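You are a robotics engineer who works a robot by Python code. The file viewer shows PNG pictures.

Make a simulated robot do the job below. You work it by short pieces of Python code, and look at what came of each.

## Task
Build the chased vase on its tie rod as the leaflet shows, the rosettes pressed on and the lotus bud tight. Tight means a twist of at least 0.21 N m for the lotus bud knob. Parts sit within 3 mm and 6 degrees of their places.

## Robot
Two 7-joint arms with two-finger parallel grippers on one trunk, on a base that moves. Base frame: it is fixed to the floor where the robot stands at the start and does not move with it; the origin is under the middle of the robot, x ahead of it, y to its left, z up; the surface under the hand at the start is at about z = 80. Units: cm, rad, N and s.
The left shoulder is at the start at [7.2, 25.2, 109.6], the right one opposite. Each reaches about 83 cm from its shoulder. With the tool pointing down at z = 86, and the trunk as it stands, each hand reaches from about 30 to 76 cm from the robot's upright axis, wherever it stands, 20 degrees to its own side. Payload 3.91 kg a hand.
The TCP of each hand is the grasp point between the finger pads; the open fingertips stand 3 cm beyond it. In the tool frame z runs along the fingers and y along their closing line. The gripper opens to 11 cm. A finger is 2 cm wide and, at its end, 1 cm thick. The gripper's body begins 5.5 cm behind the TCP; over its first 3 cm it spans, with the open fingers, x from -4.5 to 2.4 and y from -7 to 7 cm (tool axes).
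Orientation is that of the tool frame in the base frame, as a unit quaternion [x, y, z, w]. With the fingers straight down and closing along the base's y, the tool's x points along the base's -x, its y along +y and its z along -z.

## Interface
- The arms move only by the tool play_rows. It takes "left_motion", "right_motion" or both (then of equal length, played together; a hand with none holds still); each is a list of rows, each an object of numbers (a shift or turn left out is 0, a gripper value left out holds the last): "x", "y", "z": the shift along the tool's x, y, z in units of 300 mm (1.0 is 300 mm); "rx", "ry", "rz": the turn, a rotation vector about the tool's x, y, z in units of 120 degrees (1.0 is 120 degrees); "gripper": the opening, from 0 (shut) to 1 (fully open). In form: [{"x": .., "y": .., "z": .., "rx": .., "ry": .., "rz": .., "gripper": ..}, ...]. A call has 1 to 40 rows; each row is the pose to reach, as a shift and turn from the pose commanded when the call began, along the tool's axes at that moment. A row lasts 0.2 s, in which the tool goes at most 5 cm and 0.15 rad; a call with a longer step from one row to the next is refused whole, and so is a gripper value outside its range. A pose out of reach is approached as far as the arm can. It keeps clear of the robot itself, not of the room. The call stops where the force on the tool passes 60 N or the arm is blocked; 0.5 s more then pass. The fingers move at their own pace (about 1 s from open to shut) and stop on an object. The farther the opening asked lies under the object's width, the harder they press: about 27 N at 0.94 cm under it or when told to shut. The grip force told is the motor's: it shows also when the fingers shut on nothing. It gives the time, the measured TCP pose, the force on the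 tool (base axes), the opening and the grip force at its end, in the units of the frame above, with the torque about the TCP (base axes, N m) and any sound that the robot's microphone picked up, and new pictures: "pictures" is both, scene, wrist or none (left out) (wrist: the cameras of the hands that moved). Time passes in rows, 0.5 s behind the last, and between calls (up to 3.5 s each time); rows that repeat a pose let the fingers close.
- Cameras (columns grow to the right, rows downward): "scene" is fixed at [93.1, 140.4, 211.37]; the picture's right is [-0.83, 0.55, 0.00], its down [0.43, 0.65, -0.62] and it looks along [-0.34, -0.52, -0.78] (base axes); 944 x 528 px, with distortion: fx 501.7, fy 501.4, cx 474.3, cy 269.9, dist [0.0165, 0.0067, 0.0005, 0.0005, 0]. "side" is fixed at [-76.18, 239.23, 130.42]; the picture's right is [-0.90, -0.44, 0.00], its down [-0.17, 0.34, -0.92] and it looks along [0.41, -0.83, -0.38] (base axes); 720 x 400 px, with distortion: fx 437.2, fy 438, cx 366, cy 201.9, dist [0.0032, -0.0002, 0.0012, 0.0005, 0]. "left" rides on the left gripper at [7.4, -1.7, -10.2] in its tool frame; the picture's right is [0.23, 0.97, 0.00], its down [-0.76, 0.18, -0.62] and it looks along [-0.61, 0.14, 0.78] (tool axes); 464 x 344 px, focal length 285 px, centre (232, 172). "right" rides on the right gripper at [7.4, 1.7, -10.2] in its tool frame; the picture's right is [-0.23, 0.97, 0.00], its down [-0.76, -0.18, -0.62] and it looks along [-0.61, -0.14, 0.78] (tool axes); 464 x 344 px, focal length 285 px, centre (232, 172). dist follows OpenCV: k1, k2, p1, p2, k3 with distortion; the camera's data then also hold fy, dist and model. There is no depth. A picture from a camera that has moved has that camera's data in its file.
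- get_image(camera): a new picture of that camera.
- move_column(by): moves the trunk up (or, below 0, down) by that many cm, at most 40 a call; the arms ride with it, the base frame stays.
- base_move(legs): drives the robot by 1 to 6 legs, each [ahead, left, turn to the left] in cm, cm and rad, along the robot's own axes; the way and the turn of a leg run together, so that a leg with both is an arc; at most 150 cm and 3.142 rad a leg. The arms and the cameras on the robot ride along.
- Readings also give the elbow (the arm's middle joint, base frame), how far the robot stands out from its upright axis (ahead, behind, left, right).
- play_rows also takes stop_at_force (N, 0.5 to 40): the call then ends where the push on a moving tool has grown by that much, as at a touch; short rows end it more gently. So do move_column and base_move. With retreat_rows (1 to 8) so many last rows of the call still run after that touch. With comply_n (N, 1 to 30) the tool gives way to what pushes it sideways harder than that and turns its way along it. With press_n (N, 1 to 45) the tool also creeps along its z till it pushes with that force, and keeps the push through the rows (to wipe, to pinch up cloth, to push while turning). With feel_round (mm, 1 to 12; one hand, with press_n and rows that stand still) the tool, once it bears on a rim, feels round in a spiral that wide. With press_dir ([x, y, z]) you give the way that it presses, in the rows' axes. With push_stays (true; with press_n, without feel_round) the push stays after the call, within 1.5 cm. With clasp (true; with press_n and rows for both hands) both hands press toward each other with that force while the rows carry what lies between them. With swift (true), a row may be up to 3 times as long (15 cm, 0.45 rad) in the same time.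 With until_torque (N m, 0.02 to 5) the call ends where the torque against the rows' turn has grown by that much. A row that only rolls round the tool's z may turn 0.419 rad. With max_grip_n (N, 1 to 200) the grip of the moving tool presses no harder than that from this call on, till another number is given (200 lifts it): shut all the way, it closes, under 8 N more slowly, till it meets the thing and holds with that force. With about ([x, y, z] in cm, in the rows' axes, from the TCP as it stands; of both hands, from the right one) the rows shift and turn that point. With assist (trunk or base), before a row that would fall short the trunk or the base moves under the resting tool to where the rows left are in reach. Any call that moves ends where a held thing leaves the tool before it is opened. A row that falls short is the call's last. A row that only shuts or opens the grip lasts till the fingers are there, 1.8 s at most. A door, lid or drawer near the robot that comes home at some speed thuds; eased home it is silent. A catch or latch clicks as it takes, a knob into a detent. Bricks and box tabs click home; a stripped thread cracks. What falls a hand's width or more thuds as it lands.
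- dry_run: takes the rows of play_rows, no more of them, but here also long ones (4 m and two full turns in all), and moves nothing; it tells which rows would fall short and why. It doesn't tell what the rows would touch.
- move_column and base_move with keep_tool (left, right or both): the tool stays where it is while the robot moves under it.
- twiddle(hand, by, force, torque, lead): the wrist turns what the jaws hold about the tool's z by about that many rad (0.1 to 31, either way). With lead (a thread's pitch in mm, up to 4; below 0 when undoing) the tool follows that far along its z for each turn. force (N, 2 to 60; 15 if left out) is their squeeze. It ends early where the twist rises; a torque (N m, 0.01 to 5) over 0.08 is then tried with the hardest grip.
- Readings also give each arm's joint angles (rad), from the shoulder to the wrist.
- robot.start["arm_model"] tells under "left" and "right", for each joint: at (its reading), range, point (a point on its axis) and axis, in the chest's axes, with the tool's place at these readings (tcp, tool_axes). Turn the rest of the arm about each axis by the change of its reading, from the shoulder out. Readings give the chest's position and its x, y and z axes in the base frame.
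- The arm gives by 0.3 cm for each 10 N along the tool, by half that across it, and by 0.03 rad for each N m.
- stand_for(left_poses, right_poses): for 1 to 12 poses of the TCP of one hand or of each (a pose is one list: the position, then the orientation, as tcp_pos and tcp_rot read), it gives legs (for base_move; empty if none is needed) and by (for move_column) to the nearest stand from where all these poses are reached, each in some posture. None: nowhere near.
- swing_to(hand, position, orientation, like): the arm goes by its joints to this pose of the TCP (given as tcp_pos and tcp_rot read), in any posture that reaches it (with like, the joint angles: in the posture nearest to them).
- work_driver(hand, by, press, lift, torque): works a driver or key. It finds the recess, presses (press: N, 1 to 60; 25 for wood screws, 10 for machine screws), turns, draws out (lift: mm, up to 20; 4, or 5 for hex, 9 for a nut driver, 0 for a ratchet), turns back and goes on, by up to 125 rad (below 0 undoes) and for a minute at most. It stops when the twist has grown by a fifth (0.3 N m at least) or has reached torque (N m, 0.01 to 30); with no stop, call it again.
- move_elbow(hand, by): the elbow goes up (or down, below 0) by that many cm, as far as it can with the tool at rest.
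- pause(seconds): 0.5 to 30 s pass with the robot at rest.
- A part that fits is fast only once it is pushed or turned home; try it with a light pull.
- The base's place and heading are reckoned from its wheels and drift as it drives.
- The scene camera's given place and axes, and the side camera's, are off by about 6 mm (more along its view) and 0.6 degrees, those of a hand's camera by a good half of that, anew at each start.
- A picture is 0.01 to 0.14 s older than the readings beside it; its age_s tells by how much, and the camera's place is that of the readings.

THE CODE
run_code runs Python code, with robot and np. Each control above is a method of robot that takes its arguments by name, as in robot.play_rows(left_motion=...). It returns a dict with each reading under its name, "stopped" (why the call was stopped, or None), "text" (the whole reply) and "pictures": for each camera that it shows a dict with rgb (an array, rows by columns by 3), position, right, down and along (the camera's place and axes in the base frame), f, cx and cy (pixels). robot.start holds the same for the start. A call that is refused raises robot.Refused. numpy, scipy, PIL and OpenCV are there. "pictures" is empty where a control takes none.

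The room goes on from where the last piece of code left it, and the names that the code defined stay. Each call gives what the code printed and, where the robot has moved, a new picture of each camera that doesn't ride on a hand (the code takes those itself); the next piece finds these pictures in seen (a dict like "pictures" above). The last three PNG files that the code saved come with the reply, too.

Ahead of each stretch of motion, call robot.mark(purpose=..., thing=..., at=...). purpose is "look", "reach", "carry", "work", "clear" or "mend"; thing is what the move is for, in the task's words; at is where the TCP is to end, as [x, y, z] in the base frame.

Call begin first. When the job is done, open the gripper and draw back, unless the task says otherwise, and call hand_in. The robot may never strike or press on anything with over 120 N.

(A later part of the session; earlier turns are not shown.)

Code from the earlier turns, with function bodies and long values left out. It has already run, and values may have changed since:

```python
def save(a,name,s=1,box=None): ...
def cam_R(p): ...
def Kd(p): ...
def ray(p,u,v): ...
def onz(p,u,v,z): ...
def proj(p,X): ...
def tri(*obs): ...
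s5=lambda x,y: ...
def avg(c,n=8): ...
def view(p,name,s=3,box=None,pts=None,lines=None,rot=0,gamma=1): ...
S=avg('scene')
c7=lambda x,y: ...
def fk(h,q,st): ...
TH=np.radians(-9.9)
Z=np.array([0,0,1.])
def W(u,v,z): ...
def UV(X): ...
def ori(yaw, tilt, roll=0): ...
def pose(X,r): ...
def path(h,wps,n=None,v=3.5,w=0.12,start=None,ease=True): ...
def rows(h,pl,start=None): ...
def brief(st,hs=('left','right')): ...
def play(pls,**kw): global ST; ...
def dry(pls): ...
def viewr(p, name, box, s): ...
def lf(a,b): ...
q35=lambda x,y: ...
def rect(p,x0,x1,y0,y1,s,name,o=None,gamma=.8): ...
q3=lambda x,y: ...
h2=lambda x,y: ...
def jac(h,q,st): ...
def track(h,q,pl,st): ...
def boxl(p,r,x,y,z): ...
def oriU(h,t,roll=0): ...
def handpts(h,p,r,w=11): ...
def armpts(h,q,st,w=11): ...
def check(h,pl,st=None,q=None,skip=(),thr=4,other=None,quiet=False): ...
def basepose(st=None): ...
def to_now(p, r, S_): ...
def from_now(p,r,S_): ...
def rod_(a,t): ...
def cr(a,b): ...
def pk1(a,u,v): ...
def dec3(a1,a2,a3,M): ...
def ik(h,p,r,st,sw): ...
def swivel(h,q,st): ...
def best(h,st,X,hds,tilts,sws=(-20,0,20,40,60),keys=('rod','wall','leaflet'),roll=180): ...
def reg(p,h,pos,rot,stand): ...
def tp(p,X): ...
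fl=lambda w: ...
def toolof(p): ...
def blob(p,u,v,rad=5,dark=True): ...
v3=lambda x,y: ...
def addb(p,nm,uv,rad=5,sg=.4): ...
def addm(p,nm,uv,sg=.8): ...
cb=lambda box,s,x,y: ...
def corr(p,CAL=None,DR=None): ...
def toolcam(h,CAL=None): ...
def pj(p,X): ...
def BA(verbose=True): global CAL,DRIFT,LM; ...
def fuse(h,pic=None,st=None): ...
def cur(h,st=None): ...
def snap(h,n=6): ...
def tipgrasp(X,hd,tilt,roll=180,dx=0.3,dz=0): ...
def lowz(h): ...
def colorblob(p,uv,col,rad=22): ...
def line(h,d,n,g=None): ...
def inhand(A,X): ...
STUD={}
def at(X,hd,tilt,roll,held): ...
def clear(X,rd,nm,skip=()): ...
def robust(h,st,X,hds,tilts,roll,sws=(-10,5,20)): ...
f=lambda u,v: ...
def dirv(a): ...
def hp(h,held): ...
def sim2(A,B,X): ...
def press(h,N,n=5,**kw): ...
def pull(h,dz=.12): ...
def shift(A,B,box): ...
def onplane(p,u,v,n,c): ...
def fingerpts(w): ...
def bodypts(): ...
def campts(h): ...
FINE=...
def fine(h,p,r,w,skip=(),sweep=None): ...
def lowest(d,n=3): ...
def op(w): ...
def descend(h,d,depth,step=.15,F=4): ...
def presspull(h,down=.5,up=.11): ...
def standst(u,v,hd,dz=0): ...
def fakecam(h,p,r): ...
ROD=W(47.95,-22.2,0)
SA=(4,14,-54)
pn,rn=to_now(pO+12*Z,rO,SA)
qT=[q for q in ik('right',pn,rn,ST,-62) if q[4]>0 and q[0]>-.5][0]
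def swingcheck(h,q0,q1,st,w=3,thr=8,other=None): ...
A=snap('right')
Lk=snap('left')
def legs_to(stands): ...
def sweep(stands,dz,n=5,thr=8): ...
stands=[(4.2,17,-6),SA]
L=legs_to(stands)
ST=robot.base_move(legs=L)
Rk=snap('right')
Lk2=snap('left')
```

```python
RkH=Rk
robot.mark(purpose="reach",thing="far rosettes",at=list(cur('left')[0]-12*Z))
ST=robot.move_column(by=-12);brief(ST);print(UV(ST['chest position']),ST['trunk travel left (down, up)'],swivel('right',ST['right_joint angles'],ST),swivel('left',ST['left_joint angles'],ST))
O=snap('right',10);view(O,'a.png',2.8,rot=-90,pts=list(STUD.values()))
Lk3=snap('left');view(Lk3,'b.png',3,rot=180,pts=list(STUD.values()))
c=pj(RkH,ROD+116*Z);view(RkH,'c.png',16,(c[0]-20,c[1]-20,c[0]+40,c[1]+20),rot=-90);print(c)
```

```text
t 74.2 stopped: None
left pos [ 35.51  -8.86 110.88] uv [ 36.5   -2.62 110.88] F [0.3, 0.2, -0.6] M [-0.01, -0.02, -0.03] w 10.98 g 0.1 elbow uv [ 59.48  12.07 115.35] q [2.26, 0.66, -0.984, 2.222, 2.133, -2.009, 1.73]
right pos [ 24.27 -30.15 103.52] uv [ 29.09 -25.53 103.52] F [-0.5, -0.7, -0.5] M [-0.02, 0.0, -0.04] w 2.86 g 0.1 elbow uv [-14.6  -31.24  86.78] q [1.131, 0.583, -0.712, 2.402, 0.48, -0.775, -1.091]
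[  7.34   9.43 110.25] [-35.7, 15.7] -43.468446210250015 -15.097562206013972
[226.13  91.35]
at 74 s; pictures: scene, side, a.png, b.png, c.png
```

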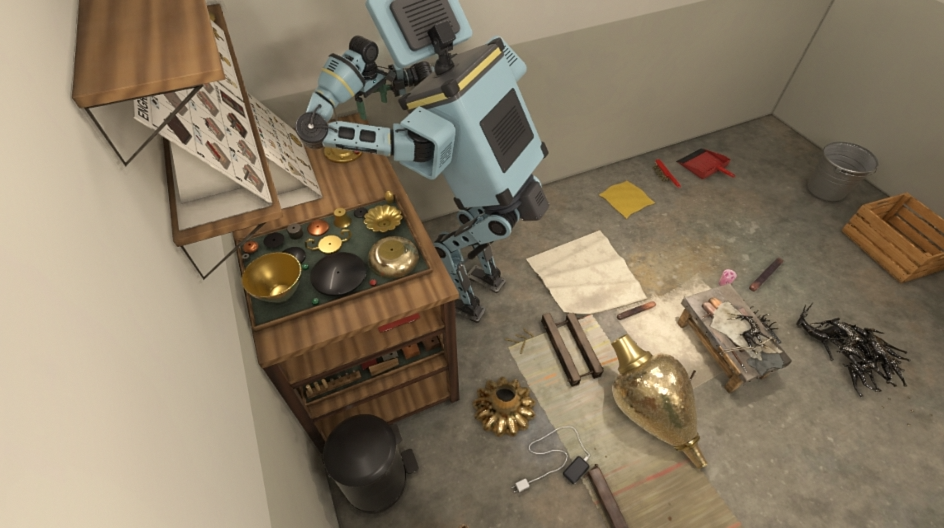

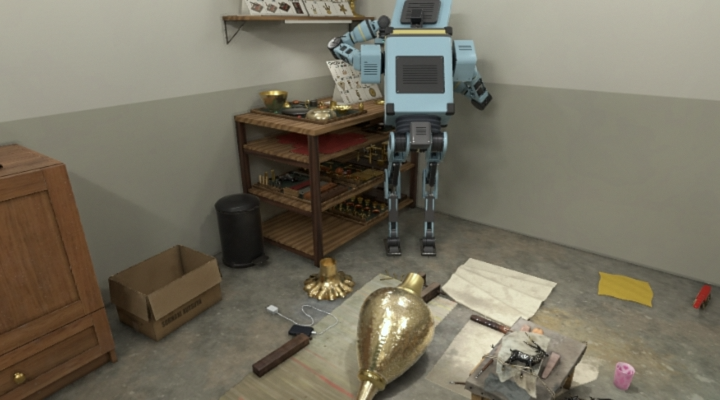

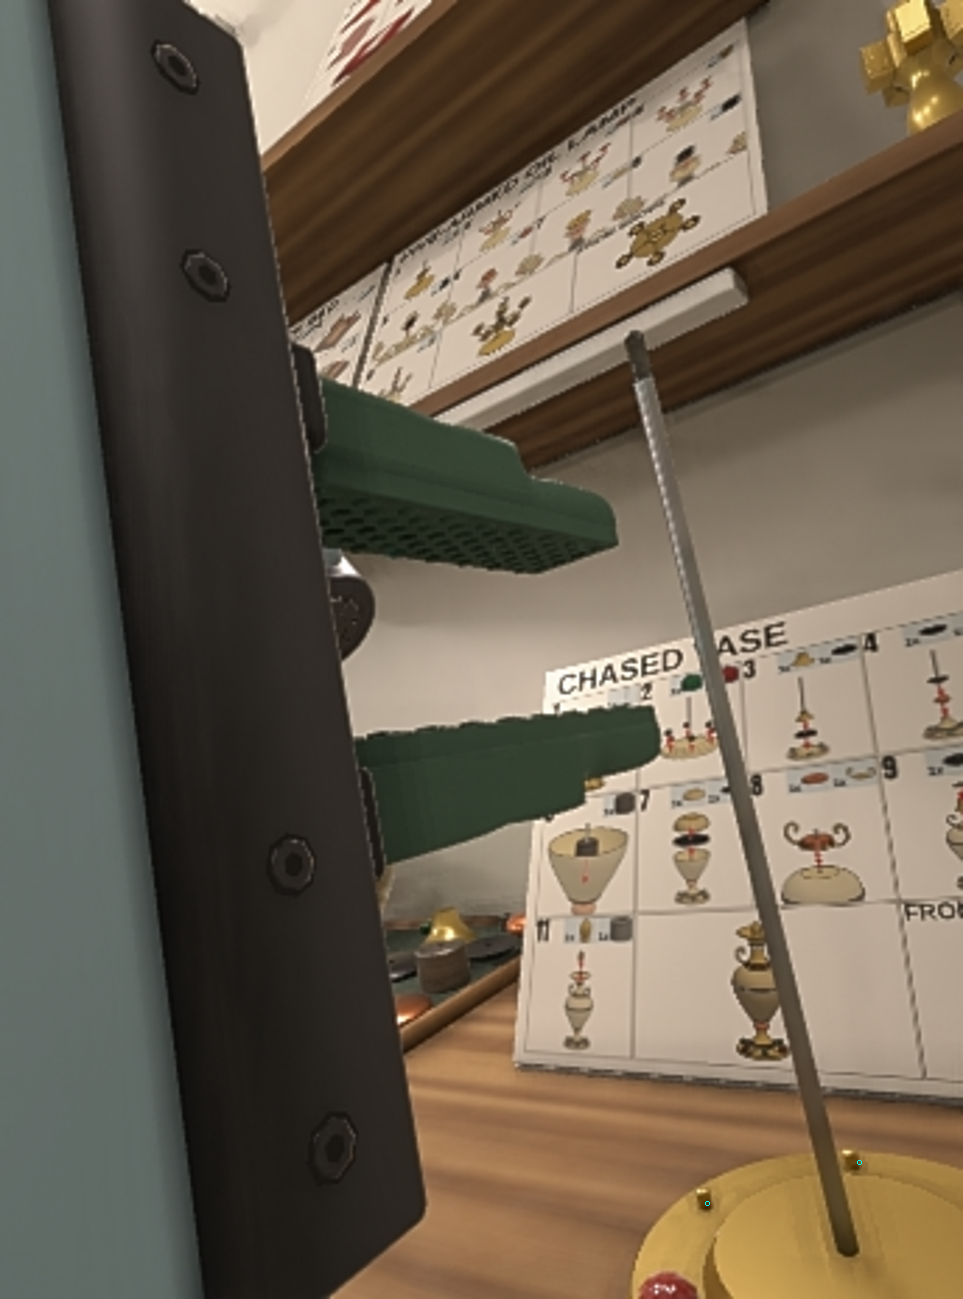

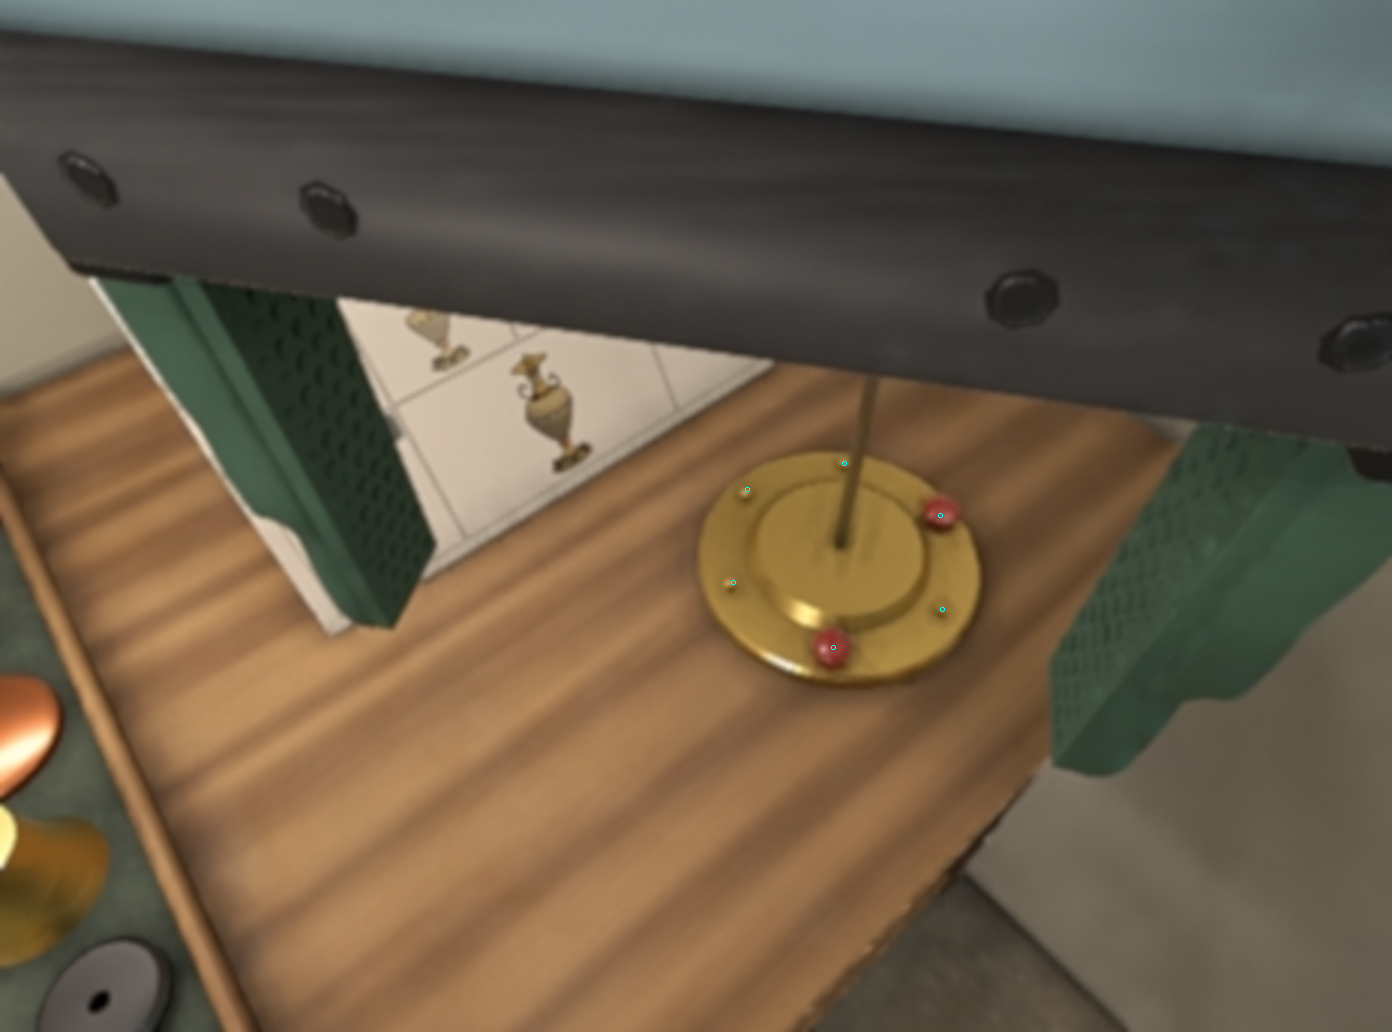

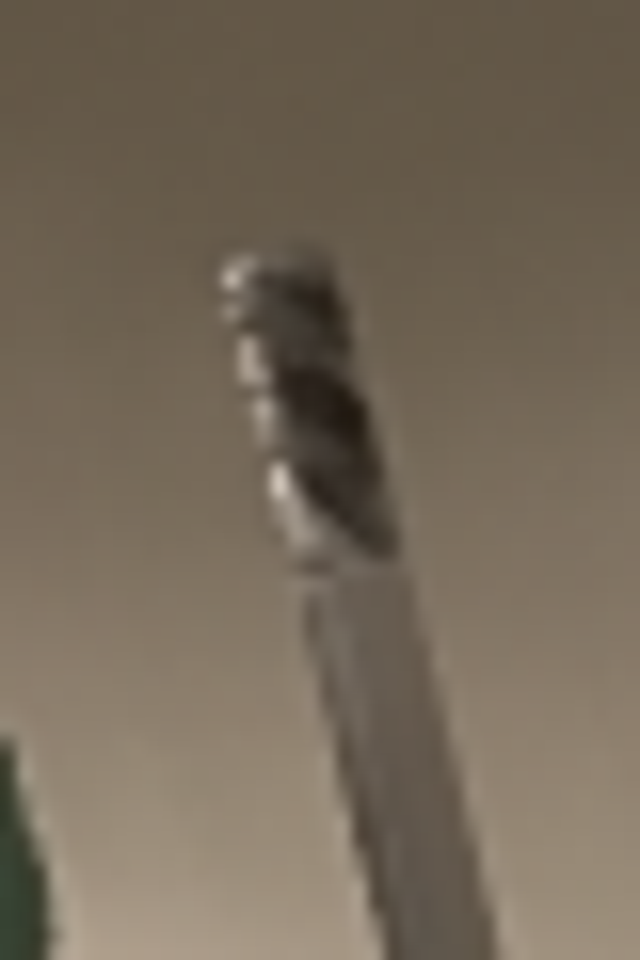

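```python
RODTOP=117
rv=lambda s,x,y:(y/s-.5,344-x/s-.5)
Sc=corr(S)
g1=tri((Lk,*q3(964,504)),(Sc,*c7(527,605)))[0];g2=tri((Lk,*q3(768,465)),(Sc,*c7(597,848)))[0];print(UV(g1),UV(g2))
print('g3',UV(onz(RkH,*rv(2.5,400,916),81.5)),'bell',UV(onz(Lk,*q3(1045,413),81.2)))
print('tip',UV(tri((RkH,*cb((206,71),16,248,640-283)),(O,*rv(2.8,635,336)),(Sc,324.3,68.5))[0]))
pg,rg_=tipgrasp(np.r_[g1[:2],81.0],35,20,0,dx=.25)
pm,rm=tipgrasp(W(68,24,96),0,20,0)
pl=path('left',[(W(52,10,105),oriU(-25,12),.7),(pm,rm,.6)]);q=check('left',pl,thr=7)
check('left',path('left',[(pg+5*Z,rg_,op(3.2)),(pg,rg_)],start=(pm,rm)),q=q)
d=dry({'left':pl});print(d)
if d.startswith('every'):
    robot.mark(purpose="reach",thing="green rosette",at=list(pg))
    play({'left':pl});T1=snap('left');view(T1,'a.png',3,rot=180)
```

```text
[75.66 34.65 81.38] [75.71 50.04 81.34]
g3 [92.14 34.79 81.5 ] bell [87.62 28.93 81.2 ]
tip [ 48.   -22.04 116.24]
left n 15 err 0.01 0.000 q [ 2.02  2.01 -1.25  2.24  1.43 -1.61  1.15] margin 0.02 j6 dq 0.13 elb [ 47.  51. 111.] {}
left n 9 err 0.02 0.000 q [ 1.93  1.98 -1.69  1.88  1.19 -1.26  1.55] margin 0.30 j4 dq 0.11 elb [ 48.  50. 111.] {'table': (1.6, 'finger', 8), 'bowl': (2.3, 'motor', 8), 'bigblk': (1.0, 'finger', 8), 'blkdome': (1.2, 'finger', 8), 'h2': (3.5, 'finger', 8)}
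every row is in reach
t 77.5 stopped: None
left pos [70.68 12.03 99.03] uv [67.56 24.   99.03] F [1.0, -0.4, -0.4] M [0.0, -0.03, 0.01] w 6.61 g 0.1 elbow uv [ 47.78  50.26 108.11] q [2.234, 1.981, -1.389, 2.231, 1.391, -1.707, 1.129]
  > left joints allow a turn about the tool's z of: [4.014, -1.92]
at 78 s; pictures: scene, side, a.png
```

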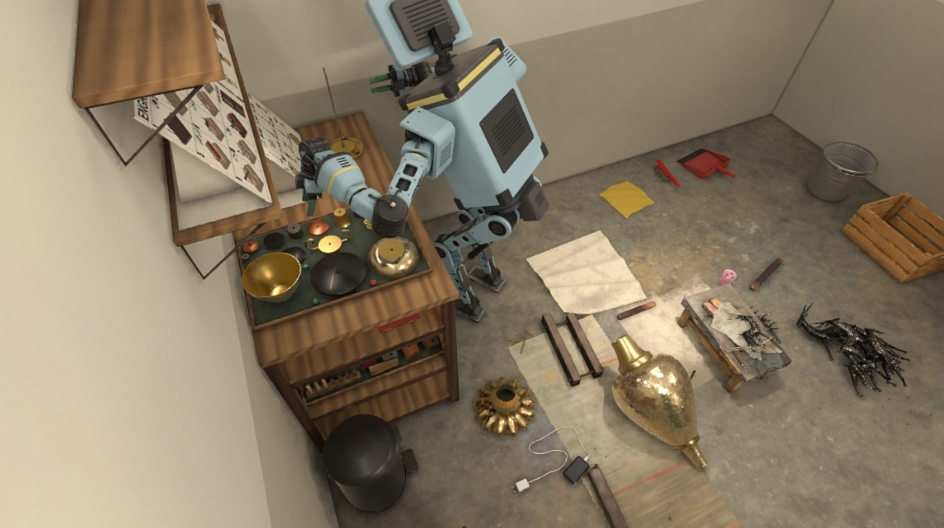

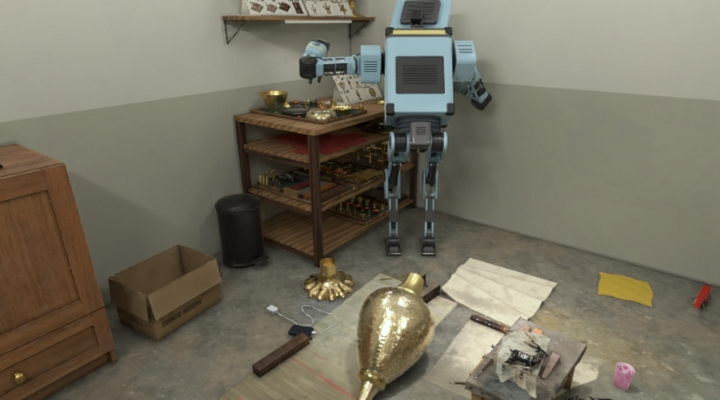

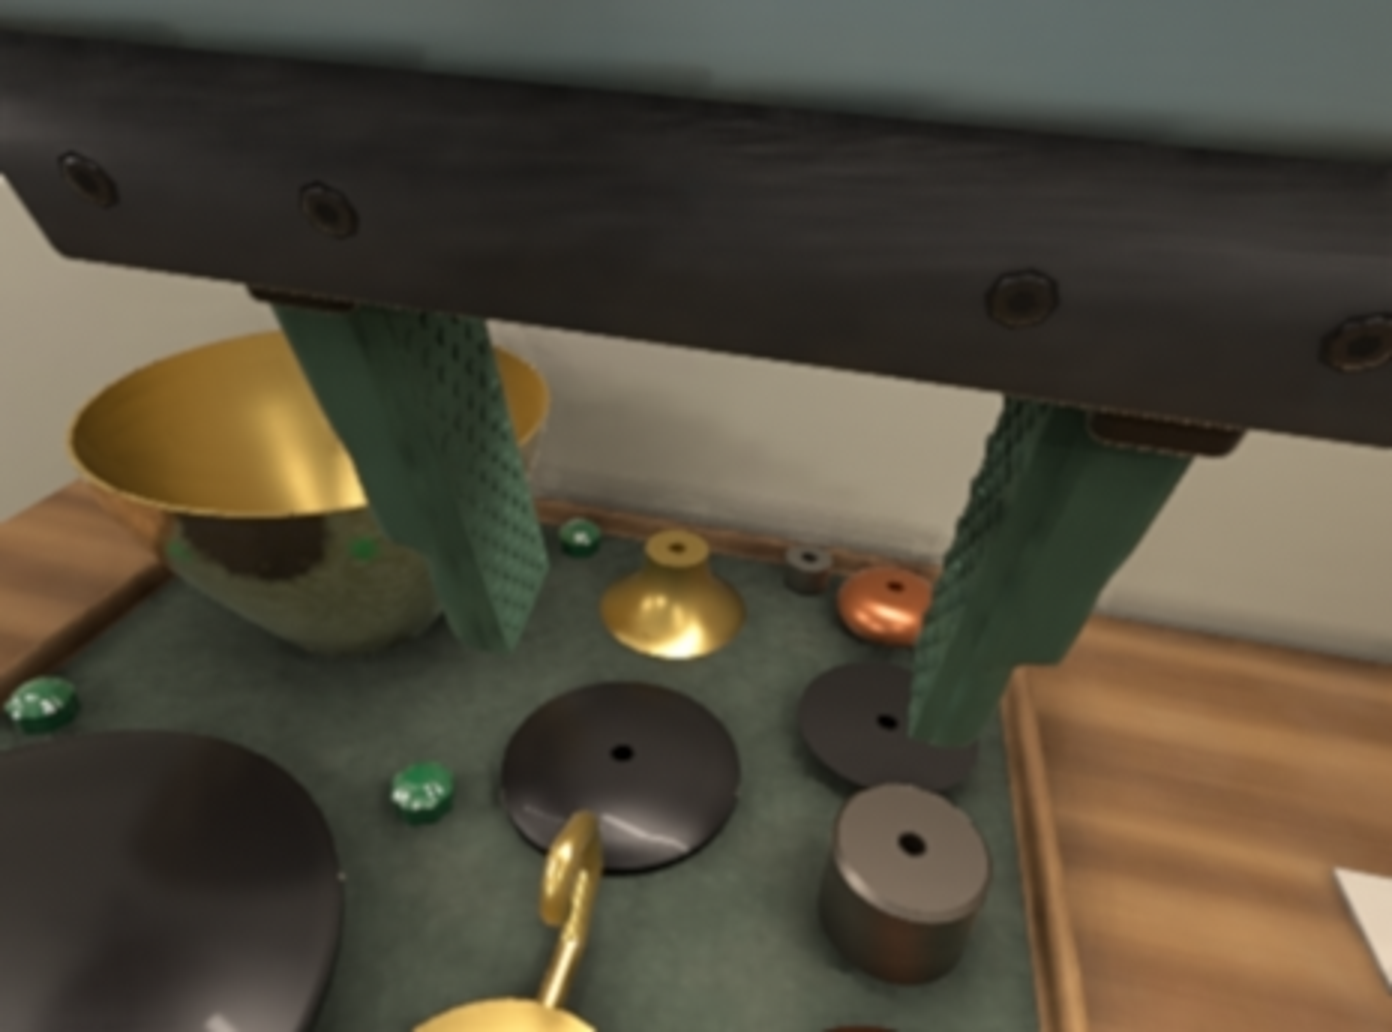

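```python
for nm,xy in dict(g1=(422,791),g2=(43,705),g3=(580,537)).items(): print(nm,UV(onz(T1,*colorblob(T1,q3(*xy),'g',14)[0],81.35)))
az=rg_.apply([0,0,1])
pl=path('left',[(pg+4*Z-.8*dirv(35),rg_,op(3.3))]);check('left',pl)
play({'left':pl});T2=snap('left');view(T2,'a.png',3,rot=180,pts=[g1])
uv,dd=colorblob(T2,pj(T2,g1),'g',25);print(uv,dd,UV(onz(T2,*uv,81.35)),UV(tri((T2,*uv),(T1,*colorblob(T1,q3(422,791),'g',14)[0]))[0]))
```

```text
g1 [75.39 34.48 81.35]
g2 [75.22 49.52 81.35]
g3 [91.75 34.44 81.35]
left n 8 err 0.02 0.000 q [ 2.15  2.02 -1.7   1.92  1.17 -1.47  1.48] margin 0.29 j4 dq 0.06 elb [ 47.  51. 108.] {'h2': (3.9, 'finger', 5)}
t 79.8 stopped: None
left pos [79.46 20.71 88.08] uv [74.72 34.06 88.08] F [-0.6, 0.0, -0.3] M [0.0, 0.01, 0.04] w 3.25 g 0.0 elbow uv [ 46.6   51.17 107.89] q [2.175, 2.019, -1.721, 1.916, 1.166, -1.466, 1.48]
  > left joints allow a turn about the tool's z of: [4.538, -1.571]
(231.81968704512371, 76.60989810771468) 35.15095054280933 [75.41 34.6  81.35] [75.14 34.33 81.74]
at 80 s; pictures: scene, side, a.png
```

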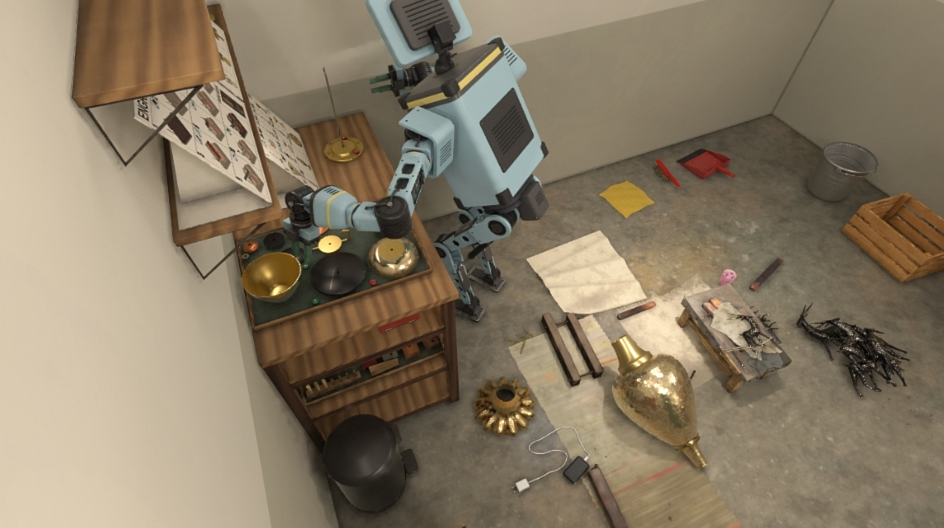

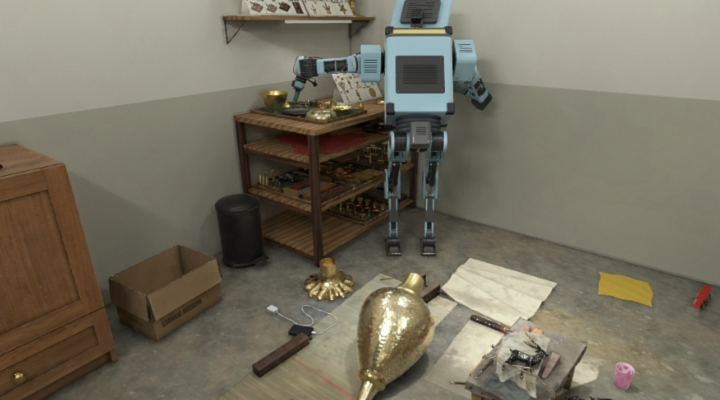

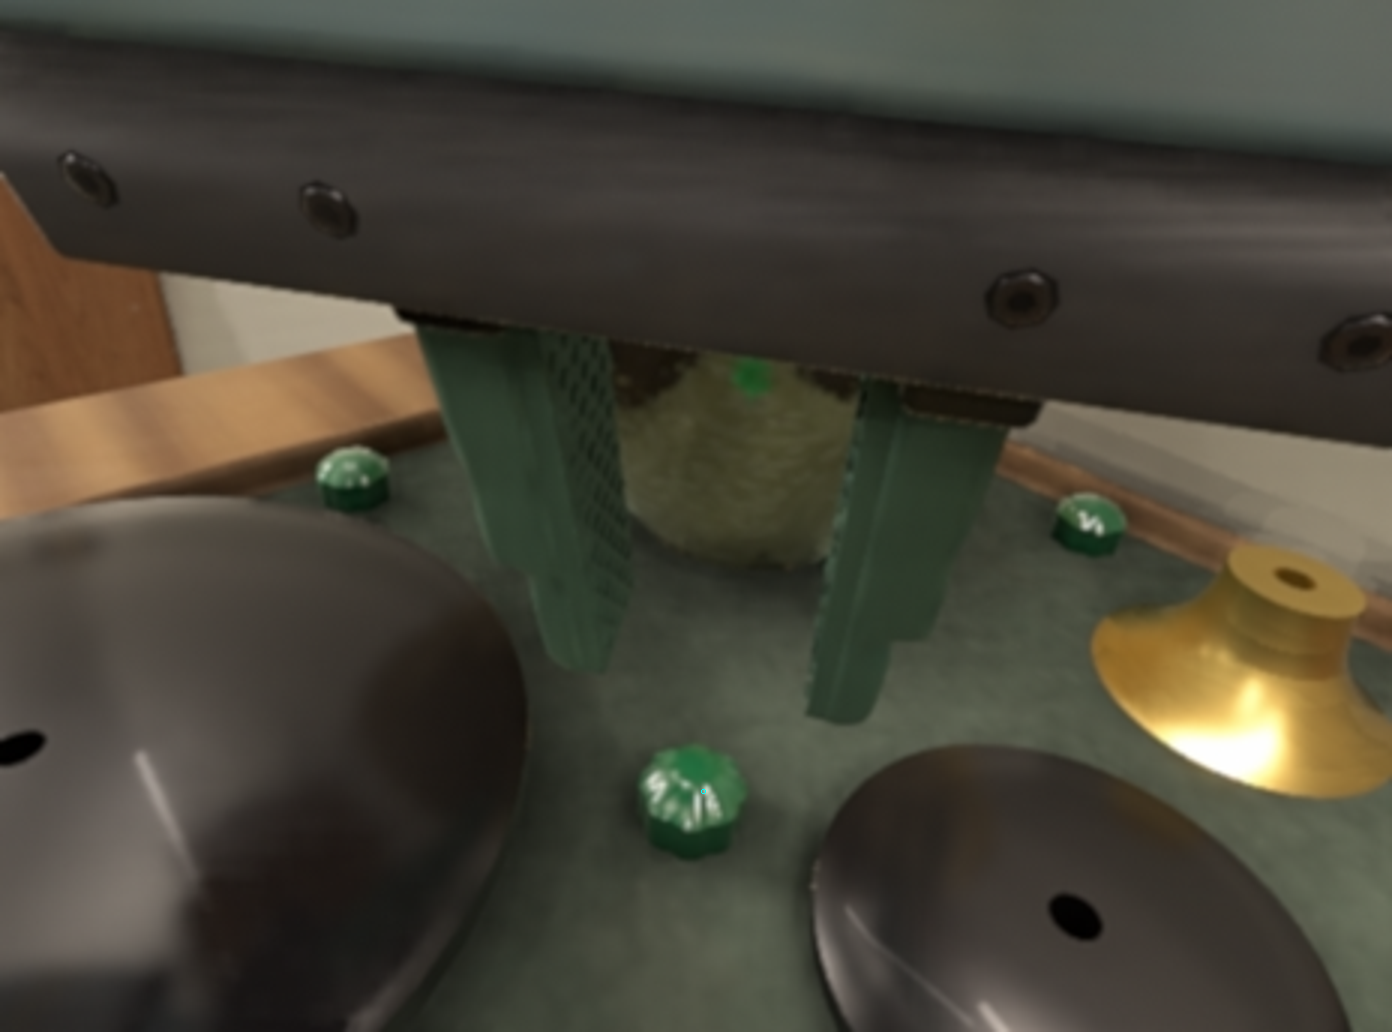

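```python
X=onz(T2,*uv,81.28)
pg,rg_=tipgrasp(np.r_[X[:2],81.25],35,20,0,dx=.35)
play({'left':path('left',[(pg+1.5*Z,rg_),(pg,rg_)],v=1.5)})
play({'left':line('left',-1.0*Z,7)},stop_at_force=2.5)
T3=snap('left');zf=lowz('left');print('floor',zf)
uv3,dd=colorblob(T3,pj(T3,X),'g',27);print(uv3,dd)
view(T3,'a.png',6,(150,70,320,220),rot=180,pts=[X])
```

```text
t 81.0 stopped: None
left pos [79.99 20.82 84.68] uv [75.22 34.26 84.68] F [-1.2, 0.7, 6.1] M [-0.12, -0.05, 0.0] w 3.23 g 0.1 elbow uv [ 47.02  50.51 107.88] q [2.157, 2.002, -1.806, 1.885, 1.131, -1.367, 1.499]
  > left joints allow a turn about the tool's z of: [4.538, -1.571]
t 82.0 stopped: stopped in row 3 (left hand): the force on the tool changed by as much as was asked; the commanded pose now lies on the row's line, as far along as the tool got
left pos [79.99 20.79 84.68] uv [75.22 34.23 84.68] F [-0.7, 1.1, 2.7] M [-0.04, -0.03, 0.05] w 3.27 g 0.0 elbow uv [ 46.89  50.72 107.81] q [2.154, 2.004, -1.803, 1.888, 1.131, -1.363, 1.501]
  > left joints allow a turn about the tool's z of: [4.538, -1.571]
  > stopped in row 3 (left hand): the force on the tool changed by as much as was asked; the commanded pose now lies on the row's line, as far along as the tool got
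floor 81.57561538907936
(232.93914063645695, 112.64144302683678) 39.03993615388323
at 82 s; pictures: scene, side, a.png
```

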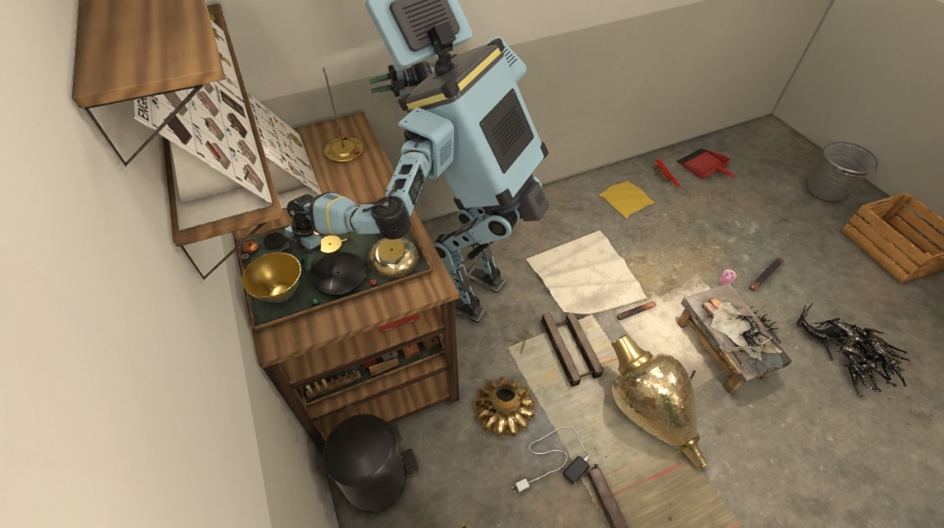

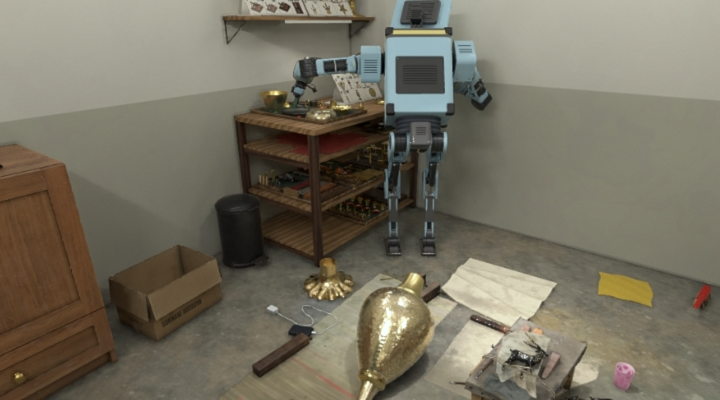

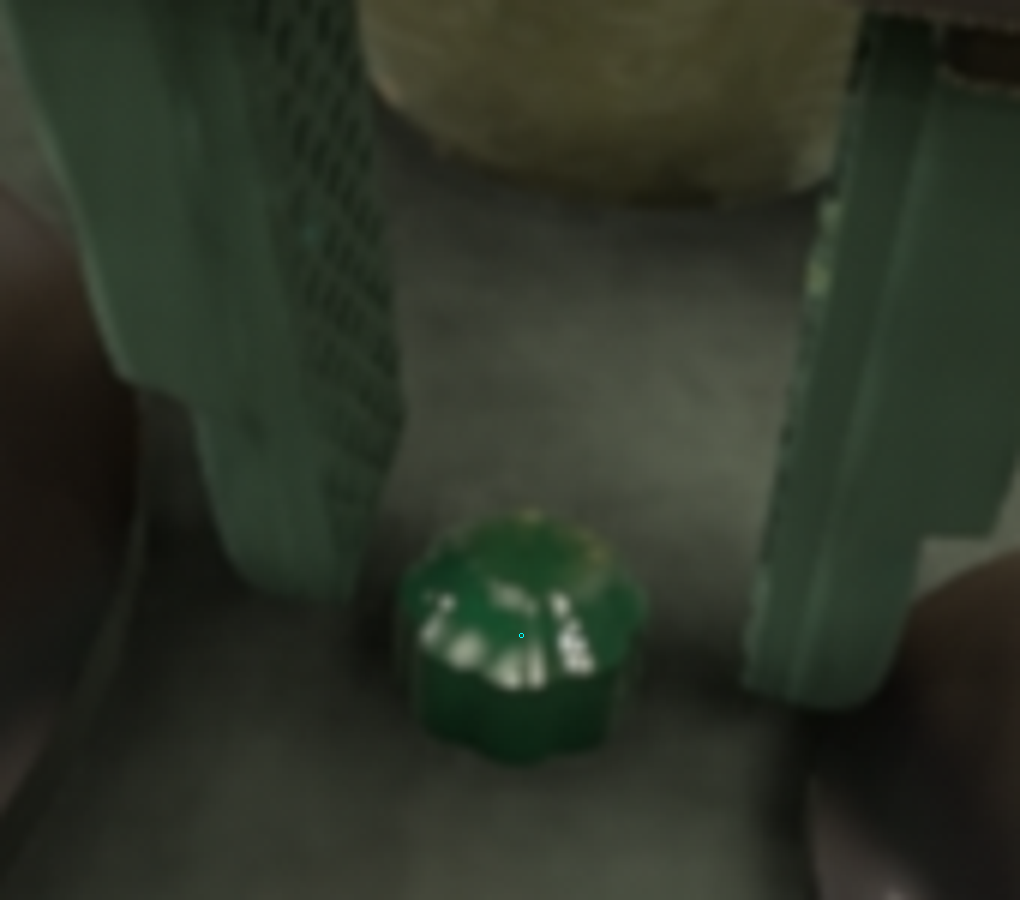

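```python
p,r=cur('left');lat=(onz(T3,*uv3,81.28)-p)@r.apply([0,1,0]);print('lateral',lat)
sh=r.apply([0,1,0])*(lat+.05)
pl=[(p+.15*Z,r,op(2.55)),(p+.15*Z+sh,r,op(2.55))]+[(p+sh-(.15*i)*Z,r,op(2.55)) for i in range(0,9)]
play({'left':pl},stop_at_force=4.5)
T3=snap('left');zf=lowz('left');print('floor',zf)
uv3,dd=colorblob(T3,pj(T3,X),'g',27);print(uv3,dd)
view(T3,'a.png',6,(150,70,320,220),rot=180,pts=[X])
```

```text
lateral 0.22713219627410566
t 84.6 stopped: stopped in row 11 (left hand): the force on the tool changed by as much as was asked; the commanded pose now lies on the row's line, as far along as the tool got
left pos [79.83 21.08 83.86] uv [75.02 34.49 83.86] F [0.1, 0.1, -0.3] M [0.01, 0.02, 0.02] w 2.54 g 0.1 elbow uv [ 46.99  50.88 108.17] q [2.14, 2.009, -1.815, 1.892, 1.124, -1.339, 1.51]
  > left joints allow a turn about the tool's z of: [4.538, -1.571]
  > stopped in row 11 (left hand): the force on the tool changed by as much as was asked; the commanded pose now lies on the row's line, as far along as the tool got
floor 80.77297568257796
(224.12672413793103, 121.68836206896552) 39.43120960746342
at 85 s; pictures: scene, side, a.png
```

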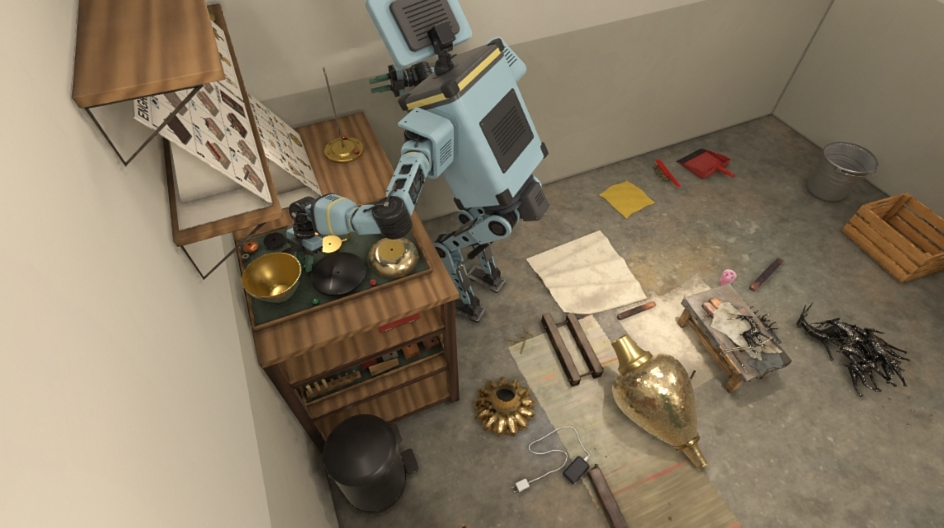

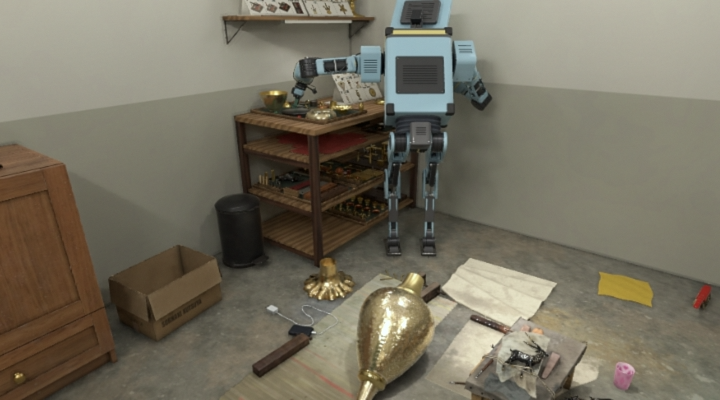

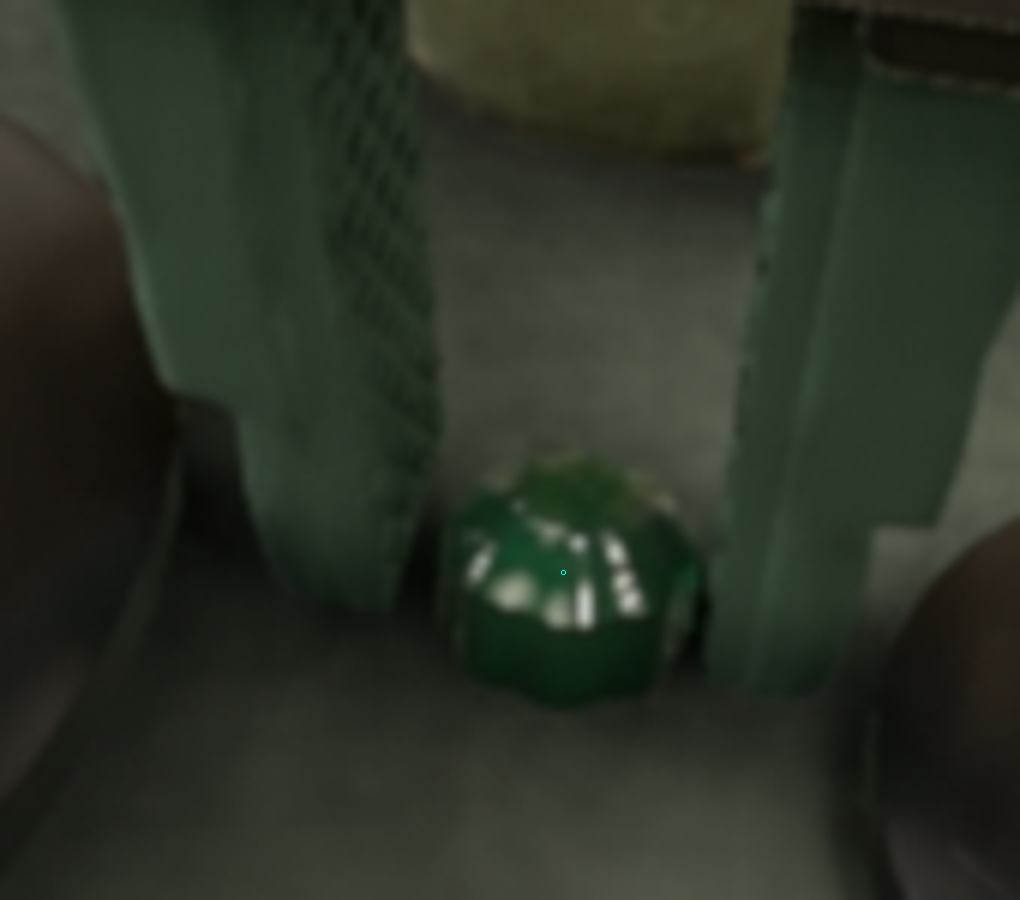

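```python
FINE['blkdome']=(77.6,27.6,4.25,82)
p,r=cur('left')
play({'left':[(p+.17*Z,r,op(2.55)),(p+.17*Z,r,0.0)]})
T4=snap('left',10);print(lowz('left'))
def circ(c,rr,n=40): return np.array([np.array(c)+rr*dirv(a) for a in np.linspace(0,360,n+1)])
rz=lambda box,s,x,y:(box[2]-x/s-.5,box[3]-y/s-.5)
BX=(190,85,270,160)
Xr=onz(T4,*colorblob(T4,(226,119),'g',24)[0],81.25);Xr[2]=80.8;print(UV(Xr),inhand(T4,Xr))
view(T4,'a.png',13,BX,rot=180,gamma=.6,lines=[circ(Xr,1.03),circ(Xr+.85*Z,1.03)])
```

```text
t 85.3 stopped: None
left pos [79.87 21.11 84.03] uv [75.05 34.53 84.03] F [0.6, -0.6, 0.4] M [0.0, -0.01, -0.01] w 2.01 g 26.3 elbow uv [ 46.72  50.73 107.72] q [2.14, 2.011, -1.812, 1.892, 1.127, -1.342, 1.508]
  > left joints allow a turn about the tool's z of: [4.538, -1.571]
80.94892691796248
[75.34 34.71 80.8 ] [ 0.75 -0.04  3.21]
at 85 s; pictures: scene, side, a.png
```

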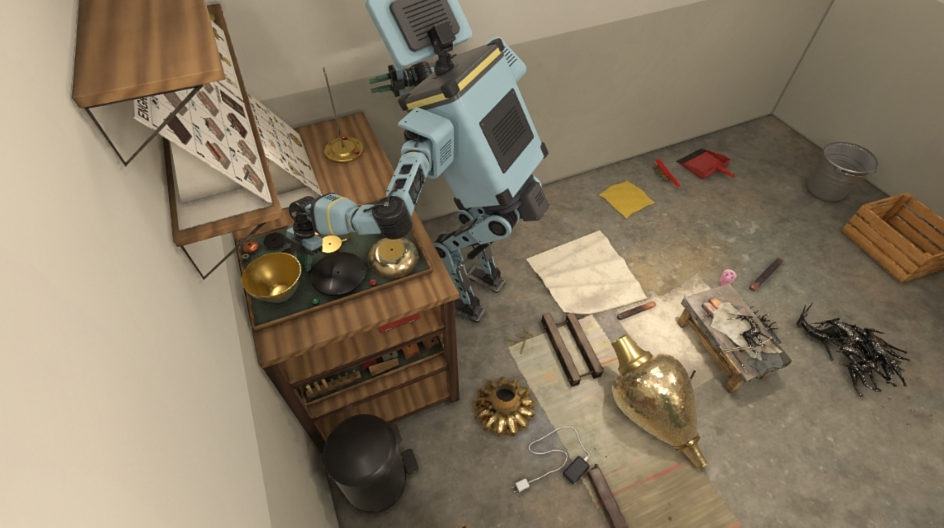

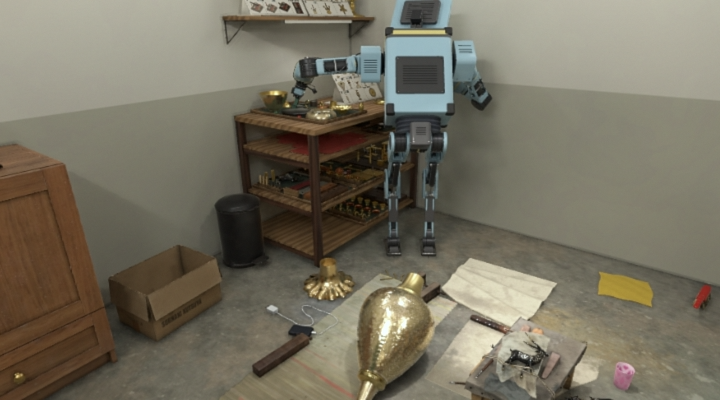

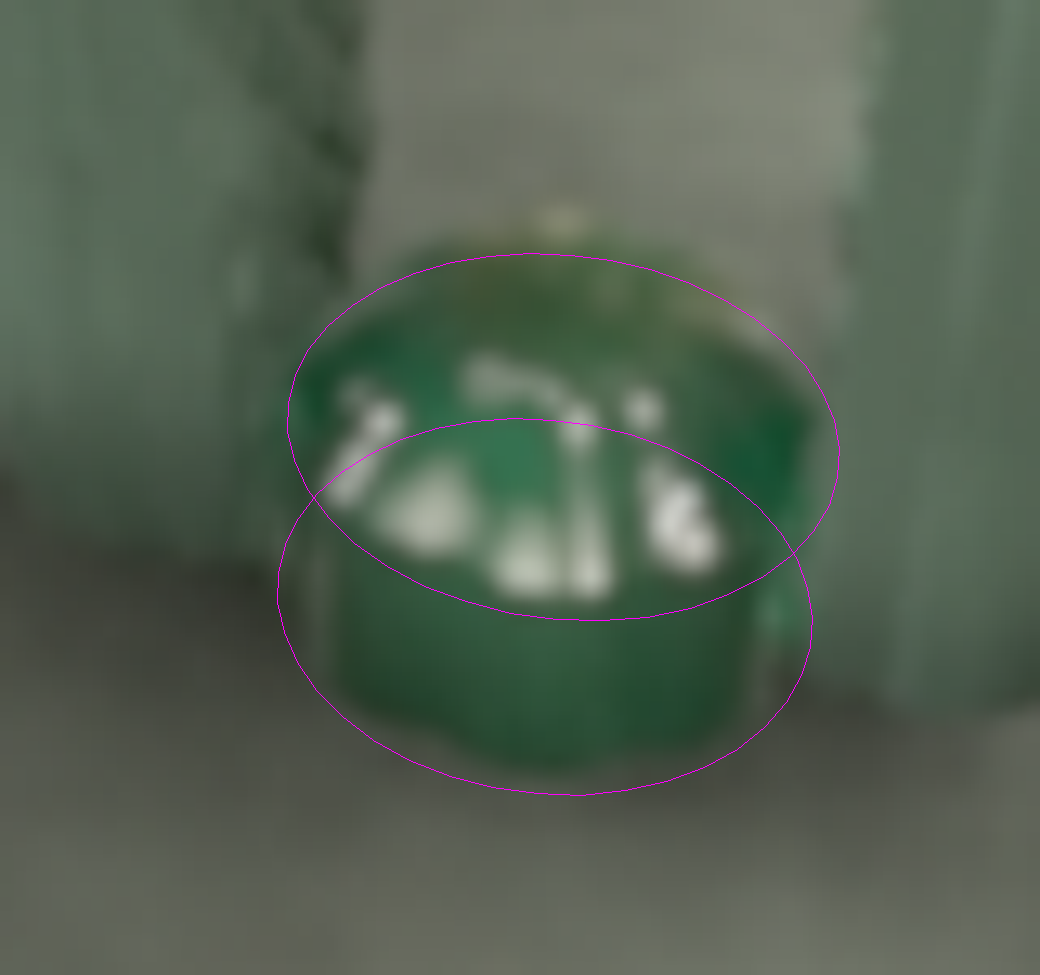

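```python
Xr=Xr+.1*dirv(35);held=inhand(T4,Xr);held[1]*=.5;print(held)
p,r=cur('left');hd=-80
w2=at(STUD[70]+2.2*Z-.3*dirv(hd),hd,20,0,held)
pl=path('left',[(p+5.5*Z-.7*dirv(35),r),at(W(66,22,92),0,20,0,held),at(W(55,0,90),-50,20,0,held),w2]);check('left',pl,thr=5)
d=dry({'left':pl});print(d)
if d.startswith('every'):
    robot.mark(purpose="carry",thing="green rosette",at=list(at(STUD[70],hd,20,0,held)[0]))
    play({'left':pl});F1=snap('left',10);view(F1,'a.png',3,rot=180,pts=list(STUD.values()))
    O=snap('right',10);view(O,'b.png',7,(340,10,464,150),rot=-90,pts=[STUD[70],STUD[10],hp('left',held)])
```

```text
[ 0.66 -0.02  3.24]
left n 21 err 0.03 0.000 q [ 2.03  0.91 -1.62  2.07  1.25 -1.23  0.75] margin 0.04 j4 dq 0.10 elb [ 62.  19. 107.] {'rod': (4.5, 'motor', 20), 'table': (3.0, 'finger', 0), 'bowl': (2.9, 'motor', 0), 'bigblk': (2.8, 'finger', 0), 'blkdome': (3.3, 'finger', 0), 'h2': (4.2, 'finger', 0)}
every row is in reach
t 90.0 stopped: None
left pos [ 46.58 -23.79  87.16] uv [ 49.98 -15.43  87.16] F [-0.6, 0.5, -0.5] M [-0.02, -0.04, 0.01] w 1.99 g 27.4 elbow uv [ 61.73  19.2  107.48] q [2.042, 0.908, -1.625, 2.065, 1.255, -1.23, 0.75]
  > left joints allow a turn about the tool's z of: [3.84, -2.269]
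at 90 s; pictures: scene, side, a.png, b.png
```

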